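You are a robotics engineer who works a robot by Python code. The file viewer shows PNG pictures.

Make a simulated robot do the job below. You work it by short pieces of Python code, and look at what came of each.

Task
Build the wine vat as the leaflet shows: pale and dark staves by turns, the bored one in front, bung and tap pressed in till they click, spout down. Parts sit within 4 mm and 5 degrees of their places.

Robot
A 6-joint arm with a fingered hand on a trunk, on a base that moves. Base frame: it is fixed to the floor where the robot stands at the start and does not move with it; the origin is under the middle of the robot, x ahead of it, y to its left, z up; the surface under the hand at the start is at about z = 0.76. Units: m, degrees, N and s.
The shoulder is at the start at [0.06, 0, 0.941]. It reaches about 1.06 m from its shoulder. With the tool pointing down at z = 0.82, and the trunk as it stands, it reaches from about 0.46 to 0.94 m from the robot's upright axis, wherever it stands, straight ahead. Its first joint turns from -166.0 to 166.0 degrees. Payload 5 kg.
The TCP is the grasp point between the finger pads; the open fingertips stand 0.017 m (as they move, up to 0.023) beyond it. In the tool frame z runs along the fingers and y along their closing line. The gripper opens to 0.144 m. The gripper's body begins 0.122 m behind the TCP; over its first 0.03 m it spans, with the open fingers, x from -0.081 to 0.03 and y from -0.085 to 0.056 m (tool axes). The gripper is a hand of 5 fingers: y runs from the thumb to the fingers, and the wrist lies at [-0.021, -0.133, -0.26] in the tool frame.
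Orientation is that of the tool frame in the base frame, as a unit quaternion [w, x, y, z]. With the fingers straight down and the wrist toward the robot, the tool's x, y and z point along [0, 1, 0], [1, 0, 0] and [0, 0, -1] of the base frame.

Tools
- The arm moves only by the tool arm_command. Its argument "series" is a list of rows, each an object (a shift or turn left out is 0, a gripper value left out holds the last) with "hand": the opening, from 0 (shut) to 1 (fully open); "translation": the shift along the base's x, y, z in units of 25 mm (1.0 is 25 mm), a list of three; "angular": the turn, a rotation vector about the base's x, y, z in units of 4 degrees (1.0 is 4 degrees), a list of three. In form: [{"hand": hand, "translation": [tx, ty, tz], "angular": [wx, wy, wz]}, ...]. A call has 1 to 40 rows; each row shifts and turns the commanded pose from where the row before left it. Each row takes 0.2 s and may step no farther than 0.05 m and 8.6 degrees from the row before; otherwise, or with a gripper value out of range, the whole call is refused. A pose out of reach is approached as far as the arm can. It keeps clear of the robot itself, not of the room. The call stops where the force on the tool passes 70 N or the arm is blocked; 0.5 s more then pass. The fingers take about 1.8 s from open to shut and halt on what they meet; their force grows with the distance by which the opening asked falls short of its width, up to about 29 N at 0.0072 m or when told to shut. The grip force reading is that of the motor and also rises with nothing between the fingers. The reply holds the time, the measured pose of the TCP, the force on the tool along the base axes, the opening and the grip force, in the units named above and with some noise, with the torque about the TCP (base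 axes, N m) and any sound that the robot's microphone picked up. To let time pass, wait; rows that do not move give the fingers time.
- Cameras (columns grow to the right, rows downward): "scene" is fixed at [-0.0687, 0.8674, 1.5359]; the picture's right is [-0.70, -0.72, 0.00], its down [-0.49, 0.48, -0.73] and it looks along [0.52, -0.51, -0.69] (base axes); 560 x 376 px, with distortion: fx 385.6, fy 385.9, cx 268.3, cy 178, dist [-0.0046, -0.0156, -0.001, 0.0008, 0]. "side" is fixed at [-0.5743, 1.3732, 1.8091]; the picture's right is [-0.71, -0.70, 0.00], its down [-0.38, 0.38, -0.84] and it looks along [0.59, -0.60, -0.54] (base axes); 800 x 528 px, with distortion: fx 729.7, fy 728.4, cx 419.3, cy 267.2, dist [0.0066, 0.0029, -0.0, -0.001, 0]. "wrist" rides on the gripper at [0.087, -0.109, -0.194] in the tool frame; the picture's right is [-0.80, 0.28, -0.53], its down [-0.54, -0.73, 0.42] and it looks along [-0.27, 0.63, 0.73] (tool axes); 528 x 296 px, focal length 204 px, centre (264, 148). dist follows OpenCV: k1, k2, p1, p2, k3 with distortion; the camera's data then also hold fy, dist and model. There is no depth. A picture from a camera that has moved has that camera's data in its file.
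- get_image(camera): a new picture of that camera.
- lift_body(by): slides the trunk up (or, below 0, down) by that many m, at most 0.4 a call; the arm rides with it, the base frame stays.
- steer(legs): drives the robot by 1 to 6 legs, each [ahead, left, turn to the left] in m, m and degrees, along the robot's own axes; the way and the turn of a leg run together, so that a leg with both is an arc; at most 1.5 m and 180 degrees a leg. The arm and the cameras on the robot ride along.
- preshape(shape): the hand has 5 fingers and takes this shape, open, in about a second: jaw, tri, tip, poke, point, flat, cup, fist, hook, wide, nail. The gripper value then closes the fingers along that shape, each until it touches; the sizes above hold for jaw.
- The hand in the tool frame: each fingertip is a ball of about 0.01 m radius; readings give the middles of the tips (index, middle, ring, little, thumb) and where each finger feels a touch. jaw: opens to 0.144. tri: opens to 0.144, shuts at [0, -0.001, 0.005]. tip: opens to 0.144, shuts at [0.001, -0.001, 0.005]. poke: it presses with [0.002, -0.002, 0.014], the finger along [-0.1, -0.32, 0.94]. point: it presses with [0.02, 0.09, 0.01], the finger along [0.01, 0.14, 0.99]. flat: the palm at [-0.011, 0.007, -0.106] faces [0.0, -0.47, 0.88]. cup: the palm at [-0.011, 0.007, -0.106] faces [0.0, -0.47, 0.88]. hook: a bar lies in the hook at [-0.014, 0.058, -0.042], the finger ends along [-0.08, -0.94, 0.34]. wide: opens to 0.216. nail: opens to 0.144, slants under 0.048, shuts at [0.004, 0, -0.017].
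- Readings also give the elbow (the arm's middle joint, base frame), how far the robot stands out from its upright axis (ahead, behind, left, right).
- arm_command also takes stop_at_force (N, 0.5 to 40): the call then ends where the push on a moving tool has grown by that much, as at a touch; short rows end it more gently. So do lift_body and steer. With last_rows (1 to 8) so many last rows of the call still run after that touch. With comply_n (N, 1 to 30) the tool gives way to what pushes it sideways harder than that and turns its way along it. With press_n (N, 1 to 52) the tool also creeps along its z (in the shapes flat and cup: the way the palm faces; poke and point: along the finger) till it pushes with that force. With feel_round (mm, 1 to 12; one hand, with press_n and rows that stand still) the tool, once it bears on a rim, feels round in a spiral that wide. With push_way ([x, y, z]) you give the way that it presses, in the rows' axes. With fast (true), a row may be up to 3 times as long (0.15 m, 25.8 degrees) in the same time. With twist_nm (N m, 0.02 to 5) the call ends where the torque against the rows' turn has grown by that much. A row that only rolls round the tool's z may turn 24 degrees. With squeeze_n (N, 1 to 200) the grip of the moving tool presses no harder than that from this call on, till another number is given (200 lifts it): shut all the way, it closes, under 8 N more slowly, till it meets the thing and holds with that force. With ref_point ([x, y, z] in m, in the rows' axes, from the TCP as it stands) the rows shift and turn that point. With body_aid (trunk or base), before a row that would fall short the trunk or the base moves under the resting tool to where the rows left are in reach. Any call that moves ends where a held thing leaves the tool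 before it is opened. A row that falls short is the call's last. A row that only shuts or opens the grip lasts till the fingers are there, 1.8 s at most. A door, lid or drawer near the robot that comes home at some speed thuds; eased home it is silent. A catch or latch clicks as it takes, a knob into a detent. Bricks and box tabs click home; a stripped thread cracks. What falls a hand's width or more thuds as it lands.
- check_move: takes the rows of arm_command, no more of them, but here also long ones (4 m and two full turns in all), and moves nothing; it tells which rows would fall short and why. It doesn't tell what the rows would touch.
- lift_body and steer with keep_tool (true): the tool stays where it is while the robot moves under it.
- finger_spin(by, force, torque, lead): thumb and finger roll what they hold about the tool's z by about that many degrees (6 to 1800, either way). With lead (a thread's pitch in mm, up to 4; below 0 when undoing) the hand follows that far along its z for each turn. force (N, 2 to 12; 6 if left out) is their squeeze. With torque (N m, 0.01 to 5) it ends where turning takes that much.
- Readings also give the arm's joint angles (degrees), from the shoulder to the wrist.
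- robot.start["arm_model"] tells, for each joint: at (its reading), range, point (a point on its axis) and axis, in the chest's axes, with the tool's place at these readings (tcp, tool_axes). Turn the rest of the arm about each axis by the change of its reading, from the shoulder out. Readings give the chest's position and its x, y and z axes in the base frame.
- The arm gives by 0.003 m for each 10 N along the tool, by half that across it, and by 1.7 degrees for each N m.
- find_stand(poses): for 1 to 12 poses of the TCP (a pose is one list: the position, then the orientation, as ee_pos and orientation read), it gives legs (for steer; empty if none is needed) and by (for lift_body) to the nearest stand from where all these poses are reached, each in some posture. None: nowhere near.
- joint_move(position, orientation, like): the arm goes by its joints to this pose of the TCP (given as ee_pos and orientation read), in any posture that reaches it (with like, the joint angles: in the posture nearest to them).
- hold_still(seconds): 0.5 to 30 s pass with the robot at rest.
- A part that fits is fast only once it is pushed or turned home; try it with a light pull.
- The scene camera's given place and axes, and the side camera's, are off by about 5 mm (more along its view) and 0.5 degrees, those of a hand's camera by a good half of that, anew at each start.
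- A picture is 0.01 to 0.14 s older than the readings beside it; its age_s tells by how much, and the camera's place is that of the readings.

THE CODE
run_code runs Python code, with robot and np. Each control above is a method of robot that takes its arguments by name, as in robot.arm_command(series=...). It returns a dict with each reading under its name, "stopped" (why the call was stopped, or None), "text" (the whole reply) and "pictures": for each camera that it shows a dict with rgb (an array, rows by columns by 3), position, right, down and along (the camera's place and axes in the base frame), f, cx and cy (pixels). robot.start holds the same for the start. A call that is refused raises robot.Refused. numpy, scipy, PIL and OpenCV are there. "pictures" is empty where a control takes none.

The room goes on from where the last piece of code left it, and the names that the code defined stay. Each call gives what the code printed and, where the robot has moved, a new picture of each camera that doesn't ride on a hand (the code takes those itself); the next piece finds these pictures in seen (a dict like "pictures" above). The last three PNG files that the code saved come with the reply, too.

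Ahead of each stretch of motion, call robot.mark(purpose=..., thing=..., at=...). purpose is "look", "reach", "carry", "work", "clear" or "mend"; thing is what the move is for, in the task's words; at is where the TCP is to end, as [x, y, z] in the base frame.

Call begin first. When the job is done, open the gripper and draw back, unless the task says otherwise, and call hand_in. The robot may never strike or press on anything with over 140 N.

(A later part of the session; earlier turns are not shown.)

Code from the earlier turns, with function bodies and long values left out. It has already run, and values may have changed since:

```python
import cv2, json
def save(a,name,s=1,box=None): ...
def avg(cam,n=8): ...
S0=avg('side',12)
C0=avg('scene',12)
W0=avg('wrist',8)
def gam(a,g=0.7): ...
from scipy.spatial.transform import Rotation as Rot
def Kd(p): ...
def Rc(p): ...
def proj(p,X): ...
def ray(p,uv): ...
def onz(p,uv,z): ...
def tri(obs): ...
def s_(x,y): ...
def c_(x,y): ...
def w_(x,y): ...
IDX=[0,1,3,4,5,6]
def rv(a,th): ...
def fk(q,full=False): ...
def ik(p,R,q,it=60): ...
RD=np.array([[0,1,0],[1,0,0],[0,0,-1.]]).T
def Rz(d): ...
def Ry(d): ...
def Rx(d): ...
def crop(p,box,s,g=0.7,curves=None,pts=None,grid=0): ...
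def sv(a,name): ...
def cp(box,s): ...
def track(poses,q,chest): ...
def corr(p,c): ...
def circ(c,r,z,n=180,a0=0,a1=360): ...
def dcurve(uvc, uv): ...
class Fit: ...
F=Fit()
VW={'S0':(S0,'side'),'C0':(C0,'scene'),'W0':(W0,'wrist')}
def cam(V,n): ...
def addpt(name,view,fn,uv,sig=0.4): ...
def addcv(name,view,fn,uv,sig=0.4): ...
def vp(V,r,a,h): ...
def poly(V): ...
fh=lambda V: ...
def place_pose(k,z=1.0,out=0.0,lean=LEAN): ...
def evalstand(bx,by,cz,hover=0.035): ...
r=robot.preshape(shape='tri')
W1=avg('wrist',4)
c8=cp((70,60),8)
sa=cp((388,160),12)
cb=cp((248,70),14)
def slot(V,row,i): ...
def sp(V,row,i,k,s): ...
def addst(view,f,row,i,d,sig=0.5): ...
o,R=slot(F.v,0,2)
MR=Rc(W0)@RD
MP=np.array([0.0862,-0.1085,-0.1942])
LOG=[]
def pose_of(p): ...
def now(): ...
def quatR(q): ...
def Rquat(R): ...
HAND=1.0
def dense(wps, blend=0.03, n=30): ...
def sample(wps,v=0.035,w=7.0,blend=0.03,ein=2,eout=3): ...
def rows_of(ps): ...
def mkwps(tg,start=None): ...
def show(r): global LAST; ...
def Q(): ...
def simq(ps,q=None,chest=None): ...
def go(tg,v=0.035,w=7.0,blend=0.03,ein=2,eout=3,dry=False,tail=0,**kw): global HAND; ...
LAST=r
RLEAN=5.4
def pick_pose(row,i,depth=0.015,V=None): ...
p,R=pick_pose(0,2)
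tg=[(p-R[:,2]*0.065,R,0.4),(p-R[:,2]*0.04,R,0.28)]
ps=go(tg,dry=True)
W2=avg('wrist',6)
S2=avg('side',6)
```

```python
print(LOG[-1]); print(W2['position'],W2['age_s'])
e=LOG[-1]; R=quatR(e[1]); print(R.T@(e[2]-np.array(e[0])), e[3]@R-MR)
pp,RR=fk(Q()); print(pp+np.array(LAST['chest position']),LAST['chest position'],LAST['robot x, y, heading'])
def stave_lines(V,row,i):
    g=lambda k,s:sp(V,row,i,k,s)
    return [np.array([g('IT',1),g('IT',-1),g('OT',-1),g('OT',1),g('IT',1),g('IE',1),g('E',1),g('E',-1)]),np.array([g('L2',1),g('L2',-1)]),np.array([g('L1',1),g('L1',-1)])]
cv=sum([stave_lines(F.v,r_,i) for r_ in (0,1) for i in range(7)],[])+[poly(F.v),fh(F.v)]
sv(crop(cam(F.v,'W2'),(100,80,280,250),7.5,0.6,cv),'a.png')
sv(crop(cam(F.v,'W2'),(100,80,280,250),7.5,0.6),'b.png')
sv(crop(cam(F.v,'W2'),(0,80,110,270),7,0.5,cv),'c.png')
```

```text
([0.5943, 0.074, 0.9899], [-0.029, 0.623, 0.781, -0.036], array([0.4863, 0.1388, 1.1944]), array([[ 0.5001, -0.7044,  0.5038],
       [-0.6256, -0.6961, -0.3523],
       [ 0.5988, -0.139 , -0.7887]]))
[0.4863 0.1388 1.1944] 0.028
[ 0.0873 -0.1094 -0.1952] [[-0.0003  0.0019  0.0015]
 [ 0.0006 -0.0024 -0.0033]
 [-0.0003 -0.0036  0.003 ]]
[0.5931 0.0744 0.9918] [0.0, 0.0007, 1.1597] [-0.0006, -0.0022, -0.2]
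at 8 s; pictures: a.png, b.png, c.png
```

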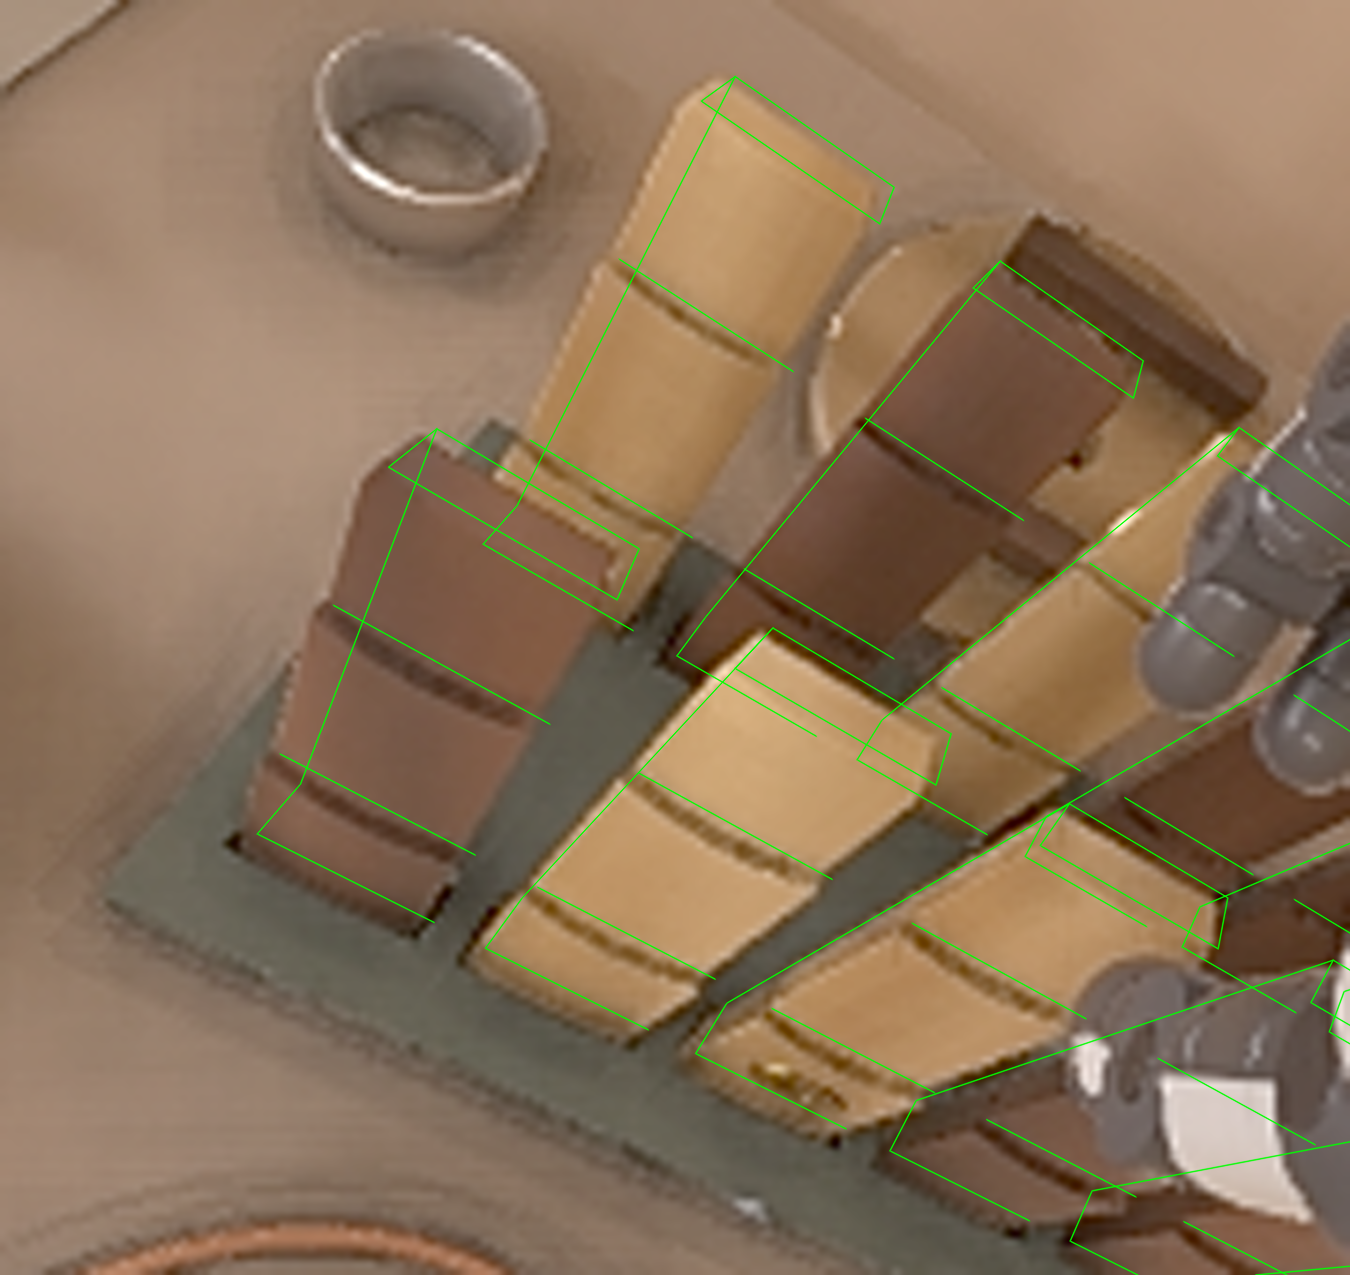

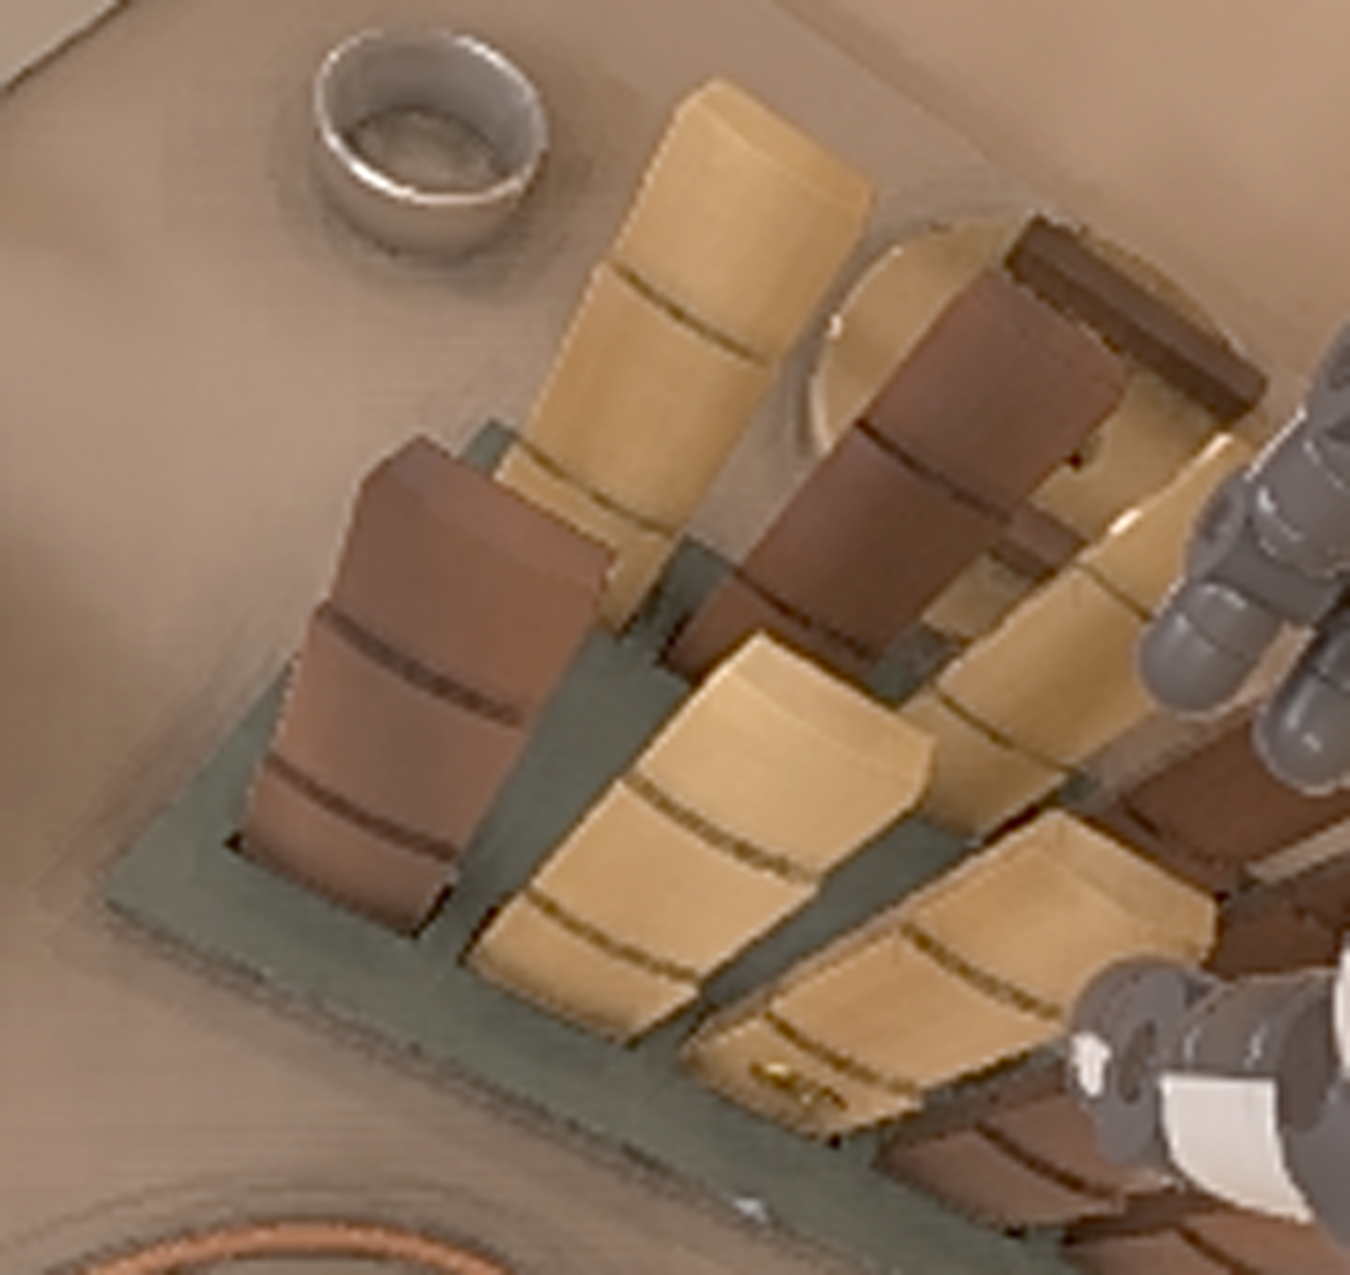

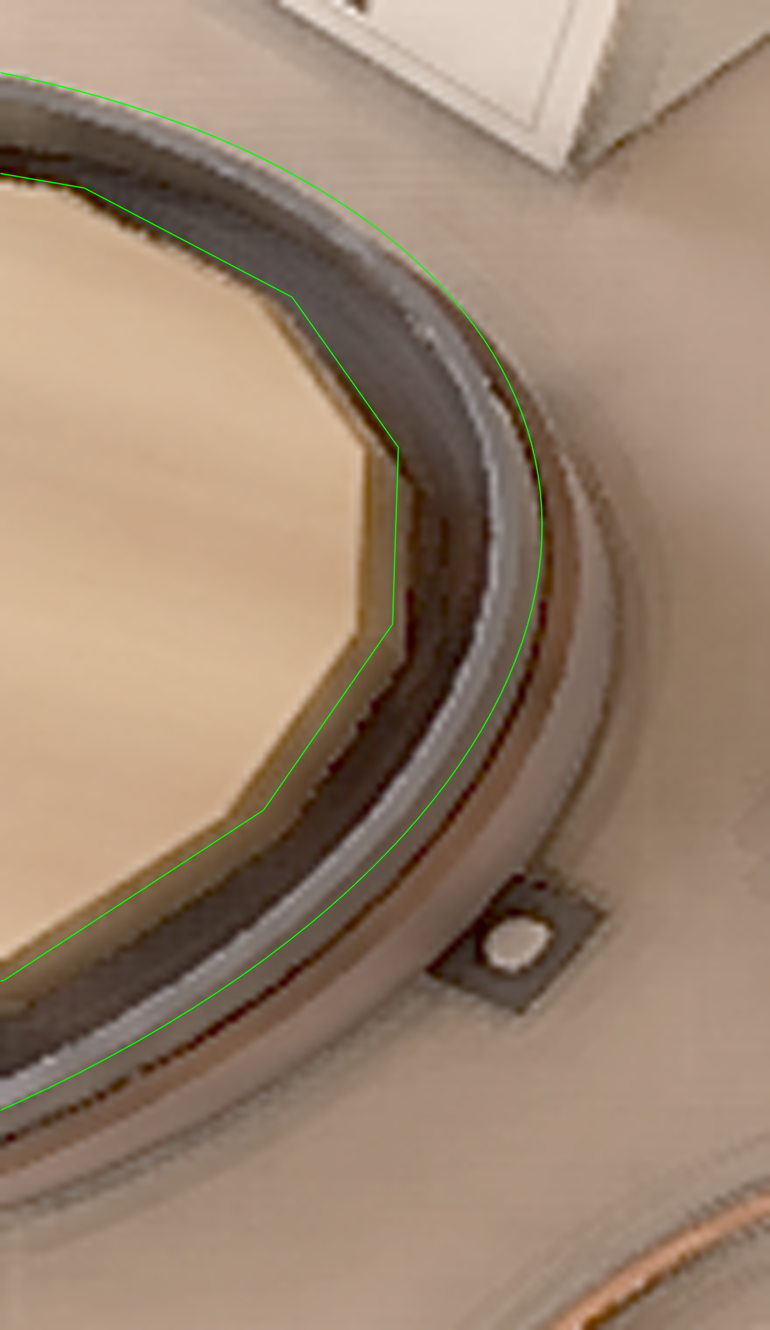

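```python
g0=cv2.cvtColor(W2['rgb'],cv2.COLOR_RGB2GRAY).astype(np.float32)
HS=[]
for i in range(3):
    r=robot.hold_still(seconds=0.5); wp=avg('wrist',2); HS.append(wp)
    g=cv2.cvtColor(wp['rgb'],cv2.COLOR_RGB2GRAY).astype(np.float32)
    print(r['ee_pos'],r['orientation'],wp['position'],wp['along'],wp['right'],cv2.phaseCorrelate(g0[60:260,20:220],g[60:260,20:220])[0],r['contact_force'],r['joint angles'])
    LOG.append((r['ee_pos'],r['orientation'],wp['position'],Rc(wp)))
print(r['text'])
```

```text
[0.5945, 0.074, 0.99] [-0.029, 0.623, 0.781, -0.036] [0.4865 0.1388 1.1945] [ 0.5987 -0.139  -0.7888] [ 0.5003 -0.7043  0.5038] (-0.07324702417793105, 0.009485914863560652) [-0.2, -0.3, -0.6] [-3.9, 9.6, 0.0, 121.2, 9.3, 21.2, -26.8]
[0.5945, 0.074, 0.99] [-0.029, 0.623, 0.781, -0.036] [0.4865 0.1388 1.1945] [ 0.5987 -0.1389 -0.7888] [ 0.5003 -0.7042  0.5037] (-0.08536113755961594, 0.025815308312260754) [0.2, -0.4, 0.3] [-3.9, 9.7, 0.0, 121.2, 9.3, 21.2, -26.8]
[0.5945, 0.074, 0.99] [-0.029, 0.623, 0.781, -0.036] [0.4865 0.1388 1.1945] [ 0.5987 -0.1389 -0.7888] [ 0.5003 -0.7043  0.5037] (-0.06922965972758277, 0.02105972402550549) [-0.2, 0.6, -0.2] [-3.9, 9.6, 0.0, 121.2, 9.3, 21.2, -26.8]
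clock: 9.2
ee_pos: [0.5945, 0.074, 0.99]
orientation: [-0.029, 0.623, 0.781, -0.036]
contact_force: [-0.2, 0.6, -0.2]
mean force: [0.06, -0.18, 0.0]
ft_torque: [0.0, -0.01, 0.02]
gripper_width: 0.041
finger_force: 0.1
shape: tri
fingertips: [[0.013, 0.0297, 0.0052], [-0.0124, 0.0302, 0.0046], [-0.0348, -0.01, -0.0787], [-0.0518, -0.0124, -0.0878], [0.001, -0.0315, 0.0048]]
joint angles: [-3.9, 9.6, 0.0, 121.2, 9.3, 21.2, -26.8]
elbow: [0.1594, 0.008, 1.5039]
trunk travel left (down, up): [-0.57, 0.02]
robot x, y, heading: [-0.0006, -0.0022, -0.2]
stands out: [0.686, 0.319, 0.319, 0.319]
chest position: [0.0, 0.0007, 1.1597]
chest axes: [[1.0, 0.0, -0.0009], [0.0, 1.0, -0.0005], [0.0009, 0.0005, 1.0]]
at 9 s; pictures: scene, side
```

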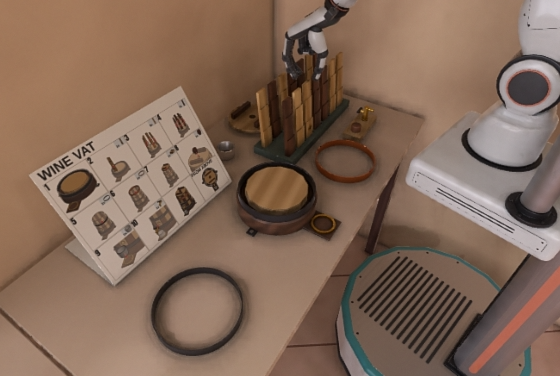

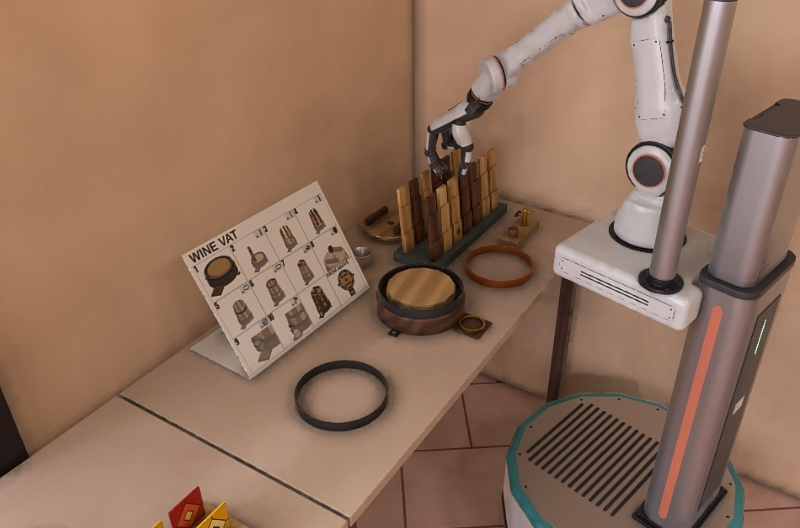

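```python
def cam(V,n):
    p,k=VW[n]; c=V[k]
    if 'd'+n in V: c=c+V['d'+n]
    return corr(p,c)
def addview(n,p,sp=0.0007,sa=0.15):
    VW[n]=(p,'wrist'); F.par('d'+n,np.zeros(6),[sp]*3+[np.radians(sa)]*3)
addview('W0',W0);addview('W2',W2)
c7=cp((100,80),7.5); d7=cp((0,80),7)
addst('W2',c7,0,0,{'IT+':(418,436),'IT-':(615,552),'OT+':(362,483),'OT-':(600,610),'L2+':(317,615),'L2-':(527,732),'L1+':(266,767),'L1-':(455,862),'E+':(240,842),'E-':(418,932)})
addst('W2',c7,0,1,{'IT+':(762,632),'IT-':(935,740),'OT+':(722,675),'OT-':(922,797),'L2+':(623,780),'L2-':(820,890),'L1+':(524,897),'L1-':(700,988),'E+':(468,960),'E-':(632,1042)})
addst('W2',c7,0,2,{'IT+':(1060,808),'IT-':(1217,905),'OT+':(1020,852),'L2+':(900,932),'L1+':(762,1018),'L1-':(920,1100),'E+':(685,1065),'E-':(835,1137)})
addst('W2',c7,1,0,{'IT+':(718,78),'IT-':(877,190),'OT+':(680,108),'L2+':(603,265),'L2-':(772,372),'L1+':(515,447),'L1-':(678,540)})
addst('W2',c7,1,1,{'IT-':(1128,365),'L2+':(855,425),'L2-':(1012,525),'L1+':(732,575)})
addst('W2',w_,0,5,{'IT+':(846,613),'IT-':(880,640)},1.0)
addst('W2',w_,0,6,{'IT+':(904,649),'IT-':(942,671)},1.0)
addpt('cup','W2',lambda V:V['cup'],c7(430,116),0.6); addpt('leafcorner','W2',lambda V:V['leafcorner'],d7(562,175),0.6)
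addpt('tabR','W2',lambda V:vp(V,V['tab'][0],-90,V['tab'][1]),d7(516,942))
uv=np.array([d7(*v) for v in [(62,188),(260,300),(366,455),(357,630),(228,815)]]); pr=proj(cam(F.v,'W2'),poly(F.v)[:14]); ii=np.array([np.linalg.norm(pr-u,axis=1).argmin() for u in uv]); print(ii)
addpt('disc','W2',lambda V,ii=ii:poly(V)[ii],uv,0.5)
addcv('fh','W2',fh,[d7(*v) for v in [(20,80),(200,145),(370,250),(480,400),(503,530),(480,670),(390,820),(230,965),(60,1065)]],0.6)
addcv('oht','W2',lambda V:circ(V['oh'],V['oh'][2]-0.0015,V['tz'][0]+V['oh'][3]),[w_(*v) for v in [(148,735),(200,680),(280,628),(355,612),(425,633),(465,685),(477,730)]],0.6)
F.solve(show=False)
for k in ('side','scene','wrist','dW0','dW2','tz','vat','disc','fh','st','rack','IT','OT','L2','L1','E','IE','bore'): print(k,F.v[k])
print({n:round(float(np.sqrt(np.mean(np.ravel(g(F.v))**2))),1) for n,g in F.res if n.endswith('W2')})
print(pick_pose(0,2)[0])
# fingertips seen by the wrist camera
e=LAST; tips=np.array(e['fingertips'])@quatR(e['orientation']).T+np.array(e['ee_pos'])
pw=cam(F.v,'W2'); print(proj(pw,tips[:2]),c7(1192,660),c7(1312,735))
```

```text
[ 0 13 12 11 10]
side [-0.0012  0.0003 -0.0023  0.0013  0.0011  0.0005]
scene [ 0.0024 -0.0034  0.0073 -0.0036  0.0015 -0.0018]
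wrist [ 0.0007  0.0005 -0.0002 -0.0029  0.0008 -0.0004]
dW0 [-0.0001  0.0002 -0.0006  0.0005  0.0027  0.0006]
dW2 [ 0.0001 -0.0002  0.0006 -0.0012 -0.0022 -0.0007]
tz [0.7603]
vat [ 0.4401  0.3451 12.8284]
disc [0.0822 0.0662]
fh [0.1016 0.0658]
st [0.1069 0.0443]
rack [ 0.5719  0.1829 12.8496  0.0559  0.0848]
IT [0.     0.0162 0.2043]
OT [ -0.0091   0.0182 293.6965]
L2 [-0.0157  0.0193  0.1558]
L1 [-0.0253  0.0206  0.0813]
E [-0.0315  0.0214  0.0236]
IE [-0.0177  0.0207  6.7021]
bore [0.5669 0.0672 0.8132]
{'st00IT+W2': 0.4, 'st00IT-W2': 1.0, 'st00OT+W2': 1.7, 'st00OT-W2': 0.5, 'st00L2+W2': 0.8, 'st00L2-W2': 0.7, 'st00L1+W2': 1.0, 'st00L1-W2': 0.4, 'st00E+W2': 0.3, 'st00E-W2': 0.1, 'st01IT+W2': 1.1, 'st01IT-W2': 0.2, 'st01OT+W2': 1.2, 'st01OT-W2': 0.4, 'st01L2+W2': 0.3, 'st01L2-W2': 0.8, 'st01L1+W2': 0.1, 'st01L1-W2': 0.2, 'st01E+W2': 0.6, 'st01E-W2': 0.7, 'st02IT+W2': 0.9, 'st02IT-W2': 0.2, 'st02OT+W2': 1.1, 'st02L2+W2': 0.1, 'st02L1+W2': 0.3, 'st02L1-W2': 0.4, 'st02E+W2': 0.4, 'st02E-W2': 0.3, 'st10IT+W2': 0.4, 'st10IT-W2': 0.3, 'st10OT+W2': 0.7, 'st10L2+W2': 0.2, 'st10L2-W2': 1.3, 'st10L1+W2': 0.2, 'st10L1-W2': 0.5, 'st11IT-W2': 0.4, 'st11L2+W2': 0.6, 'st11L2-W2': 0.3, 'st11L1+W2': 0.1, 'st05IT+W2': 1.2, 'st05IT-W2': 1.7, 'st06IT+W2': 0.8, 'st06IT-W2': 0.3, 'cupW2': 0.2, 'leafcornerW2': 0.5, 'tabRW2': 0.2, 'discW2': 1.1, 'fhW2': 1.2, 'ohtW2': 0.8}
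[0.5909 0.0725 0.9502]
[[256.5139 167.21  ]
 [272.9903 177.0095]] [258.5    167.5667] [274.5    177.5667]
at 9 s; pictures: none, as the robot has not moved
```

```python
MP=np.array([0.0867,-0.1087,-0.1943])
TOOLCAM=dict(W2); TOOLCAM.update(position=MP,right=MR[0],down=MR[1],along=MR[2])
VW['T']=(TOOLCAM,'wrist')
ft=np.array(LAST['fingertips'])[:2]
addpt('tips','T',lambda V,ft=ft:ft,[c7(1192,660),c7(1312,735)],0.8)
F.solve(show=False)
for k in ('wrist','dW0','dW2','tz','vat','rack','IT'): print(k,F.v[k])
p,R=pick_pose(0,2); print(p)
go([(p,R,0.25)],v=0.02)
r=robot.arm_command(series=[{'hand':0.0},{'hand':0.0}]); HAND=0.0; show(r); print(r['fingertips'])
W3=avg('wrist',6); sv(crop(W3,(130,100,330,270),6.5),'w.png')
S3=avg('side',6); sv(crop(S3,(390,90,530,270),6),'a.png')
```

```text
code8:29: RuntimeWarning: invalid value encountered in sqrt
  try: sd=s.unpack(np.sqrt(np.diag(np.linalg.pinv(r.jac.T@r.jac))),names)
wrist [-0.0012  0.0004 -0.0005 -0.0028  0.0015 -0.0001]
dW0 [-0.0001  0.0003 -0.0007  0.0007  0.0023  0.0007]
dW2 [ 0.0001 -0.0003  0.0006 -0.0014 -0.0026 -0.0007]
tz [0.7603]
vat [ 0.439   0.3464 12.8402]
rack [ 0.5708  0.1844 12.8645  0.0558  0.0847]
IT [0.     0.0162 0.204 ]
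[0.5897 0.0743 0.9498]
clock=10.6 stopped=None ee_pos=[0.5903, 0.0742, 0.9518] contact_force=[-0.7, 0.7, 0.6] ft_torque=[-0.03, -0.02, 0.0] gripper_width=0.0381 finger_force=0.1 joint angles=[-3.8, 13.5, 0.0, 123.1, 17.4, 14.9, -32.0]
   joints allow a turn about the tool's z of: [0.0, 0.0]
   off target mm [ 1.4  0.3 -0.2] deg [-0.04  0.17  0.02]
clock=12.7 stopped=None ee_pos=[0.5907, 0.0742, 0.9517] contact_force=[-0.1, 0.5, 0.6] ft_torque=[0.04, -0.02, 0.04] gripper_width=0.0054 finger_force=29.4 joint angles=[-3.8, 13.5, 0.0, 123.2, 17.8, 14.8, -32.3]
   mean force: [-0.07, 0.01, 0.2] | touch: [[0.0121, 0.0028, 0.005], [-0.0126, 0.0044, 0.0045], -, -, [0.0007, -0.0084, 0.0034]] | joints allow a turn about the tool's z of: [0.0, 0.0]
[[0.0132, 0.0098, 0.0049], [-0.0133, 0.0111, 0.0047], [-0.0346, -0.01, -0.0855], [-0.0508, -0.01, -0.0928], [0.0007, -0.0159, 0.0045]]
at 13 s; pictures: scene, side, w.png, a.png
```

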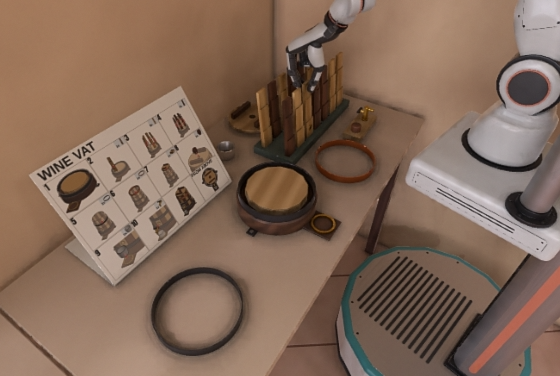

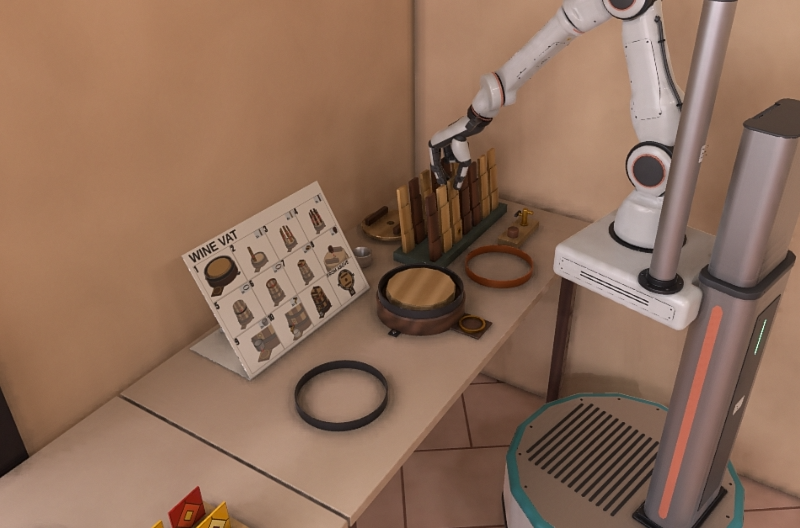

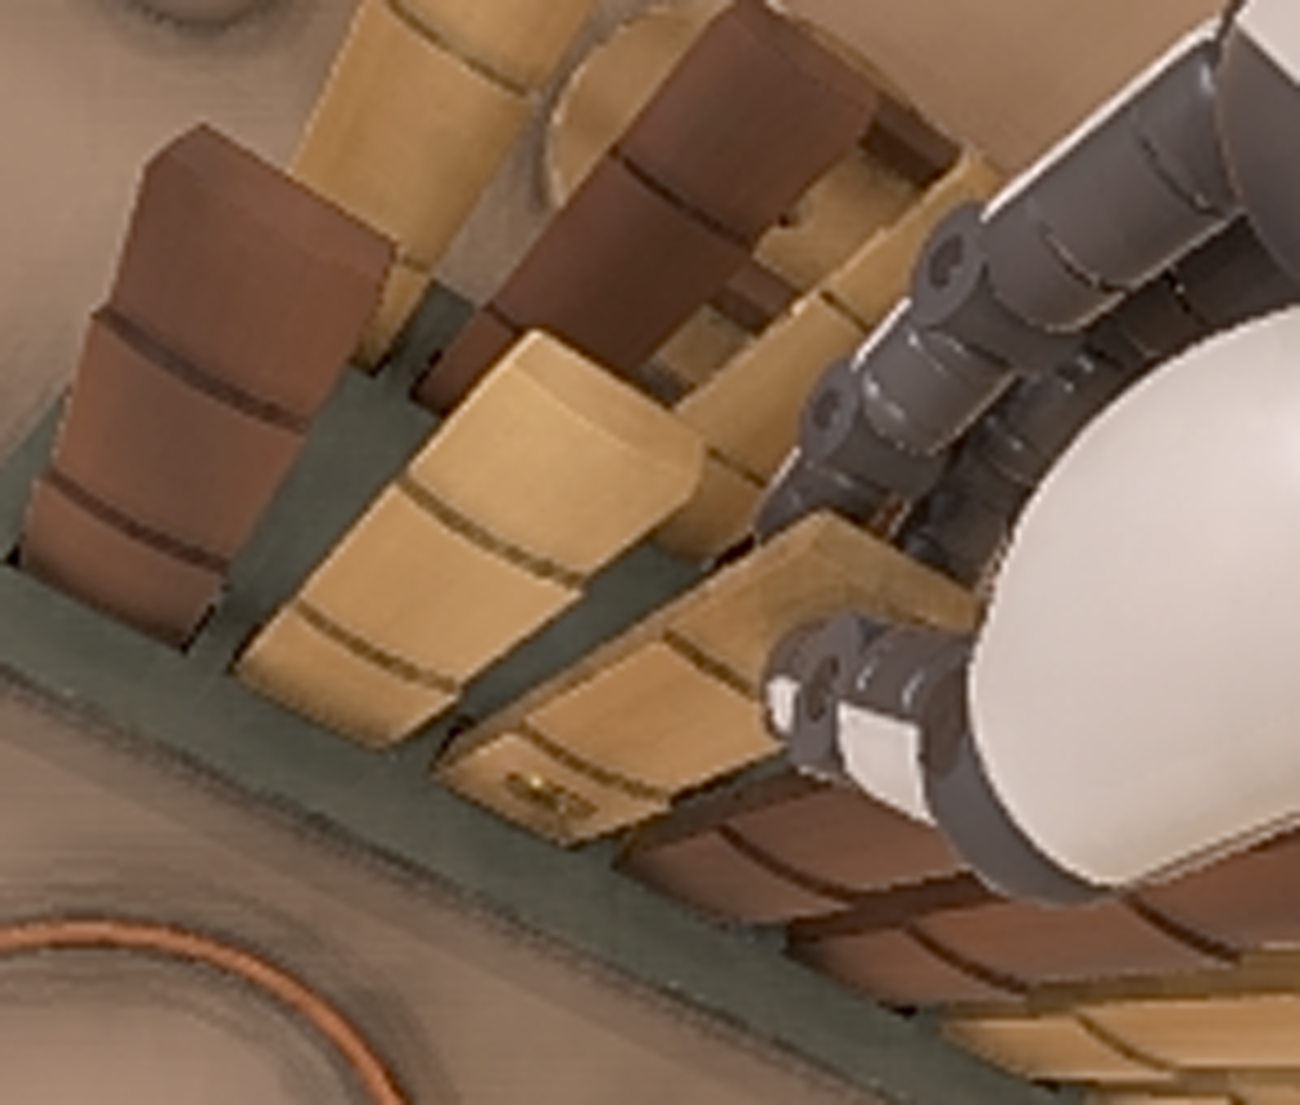

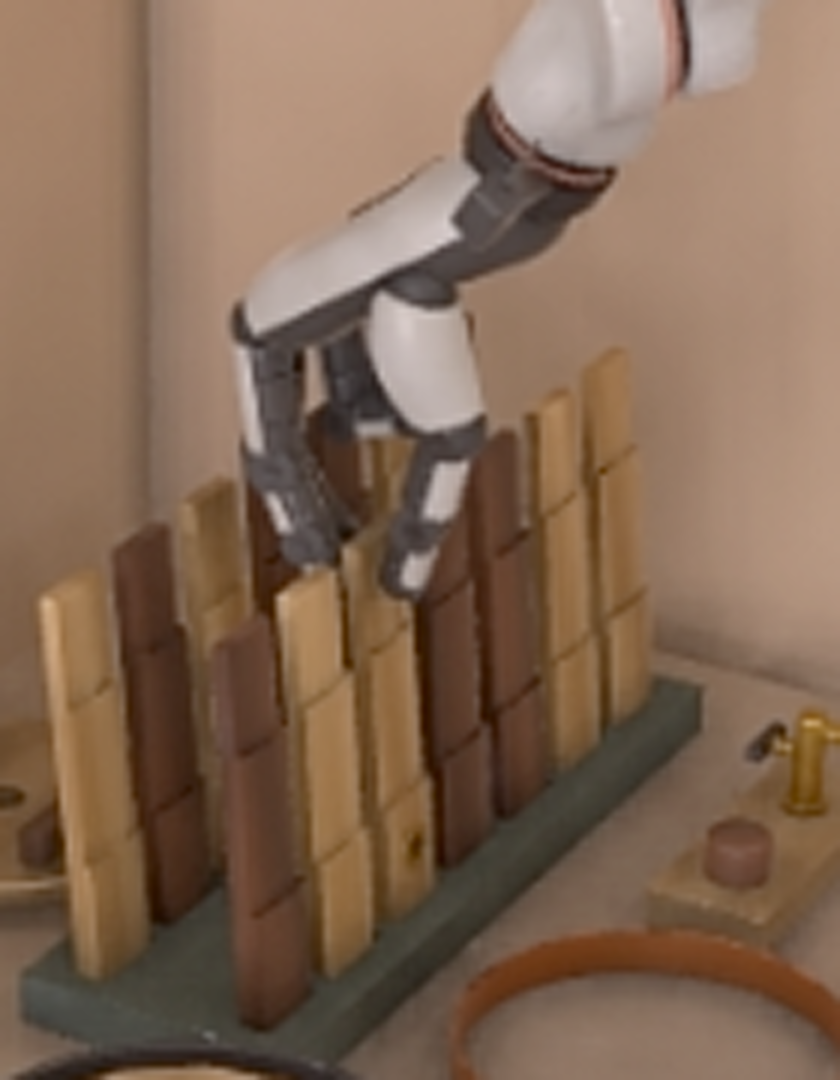

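```python
addview('W3',W3); W3pose=now()
VC=F.v['vat'][:2].copy(); VY=F.v['vat'][2]
p,R=now(); xr=Rz(F.v['rack'][2])[:,0]
ph,Rh=place_pose(0,1.027,0.006,3.0); print(ph)
tg=[(p-R[:,2]*0.045,R),(p-R[:,2]*0.045-xr*0.05+[0,0,0.035],R),(ph+[0,0,0.008],Rh),(ph,Rh)]
ps=go(tg,dry=True,blend=[0.015,0.03,0.008]); print(robot.check_move(series=rows_of(ps))['text'])
robot.mark(purpose='carry',thing='bored stave',at=[float(x) for x in ph-[0,0,0.036]])
go(tg,blend=[0.015,0.03,0.008],ein=3)
W4=avg('wrist',6); sv(crop(W4,(110,100,310,290),6.5,0.6),'w.png')
S4=avg('side',8); sv(crop(S4,(370,160,510,345),7,0.6),'a.png'); C4=avg('scene',8); sv(crop(C4,(230,70,350,245),7,0.6),'b.png')
```

```text
[0.362  0.3289 1.027 ]
n=15 err=0.0000 minsv=0.031 margin=9 maxstep=12 end=[-56.  -8. 136. -54.  39.  66.]
every row is in reach
fingertips at the last pose, as now bent (base frame): [[0.369, 0.343, 1.022], [0.376, 0.318, 1.023], [0.364, 0.292, 1.113], [0.368, 0.277, 1.121], [0.347, 0.324, 1.025]]
clock=16.8 stopped=None ee_pos=[0.3631, 0.3277, 1.0298] contact_force=[-0.1, -0.2, -0.7] ft_torque=[0.04, -0.02, 0.01] gripper_width=0.005 finger_force=28.5 joint angles=[-55.7, -8.1, 0.0, 135.4, -52.9, 39.5, 64.8]
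   touch: [[0.0125, 0.0036, 0.0054], [-0.0133, 0.0042, 0.005], -, -, [0.0008, -0.0074, 0.0045]] | joints allow a turn about the tool's z of: [190.0, -20.0]
   off target mm [0.3 0.2 2.7] deg [-0.12  0.14  0.16]
at 17 s; pictures: scene, side, w.png, a.png, b.png
```

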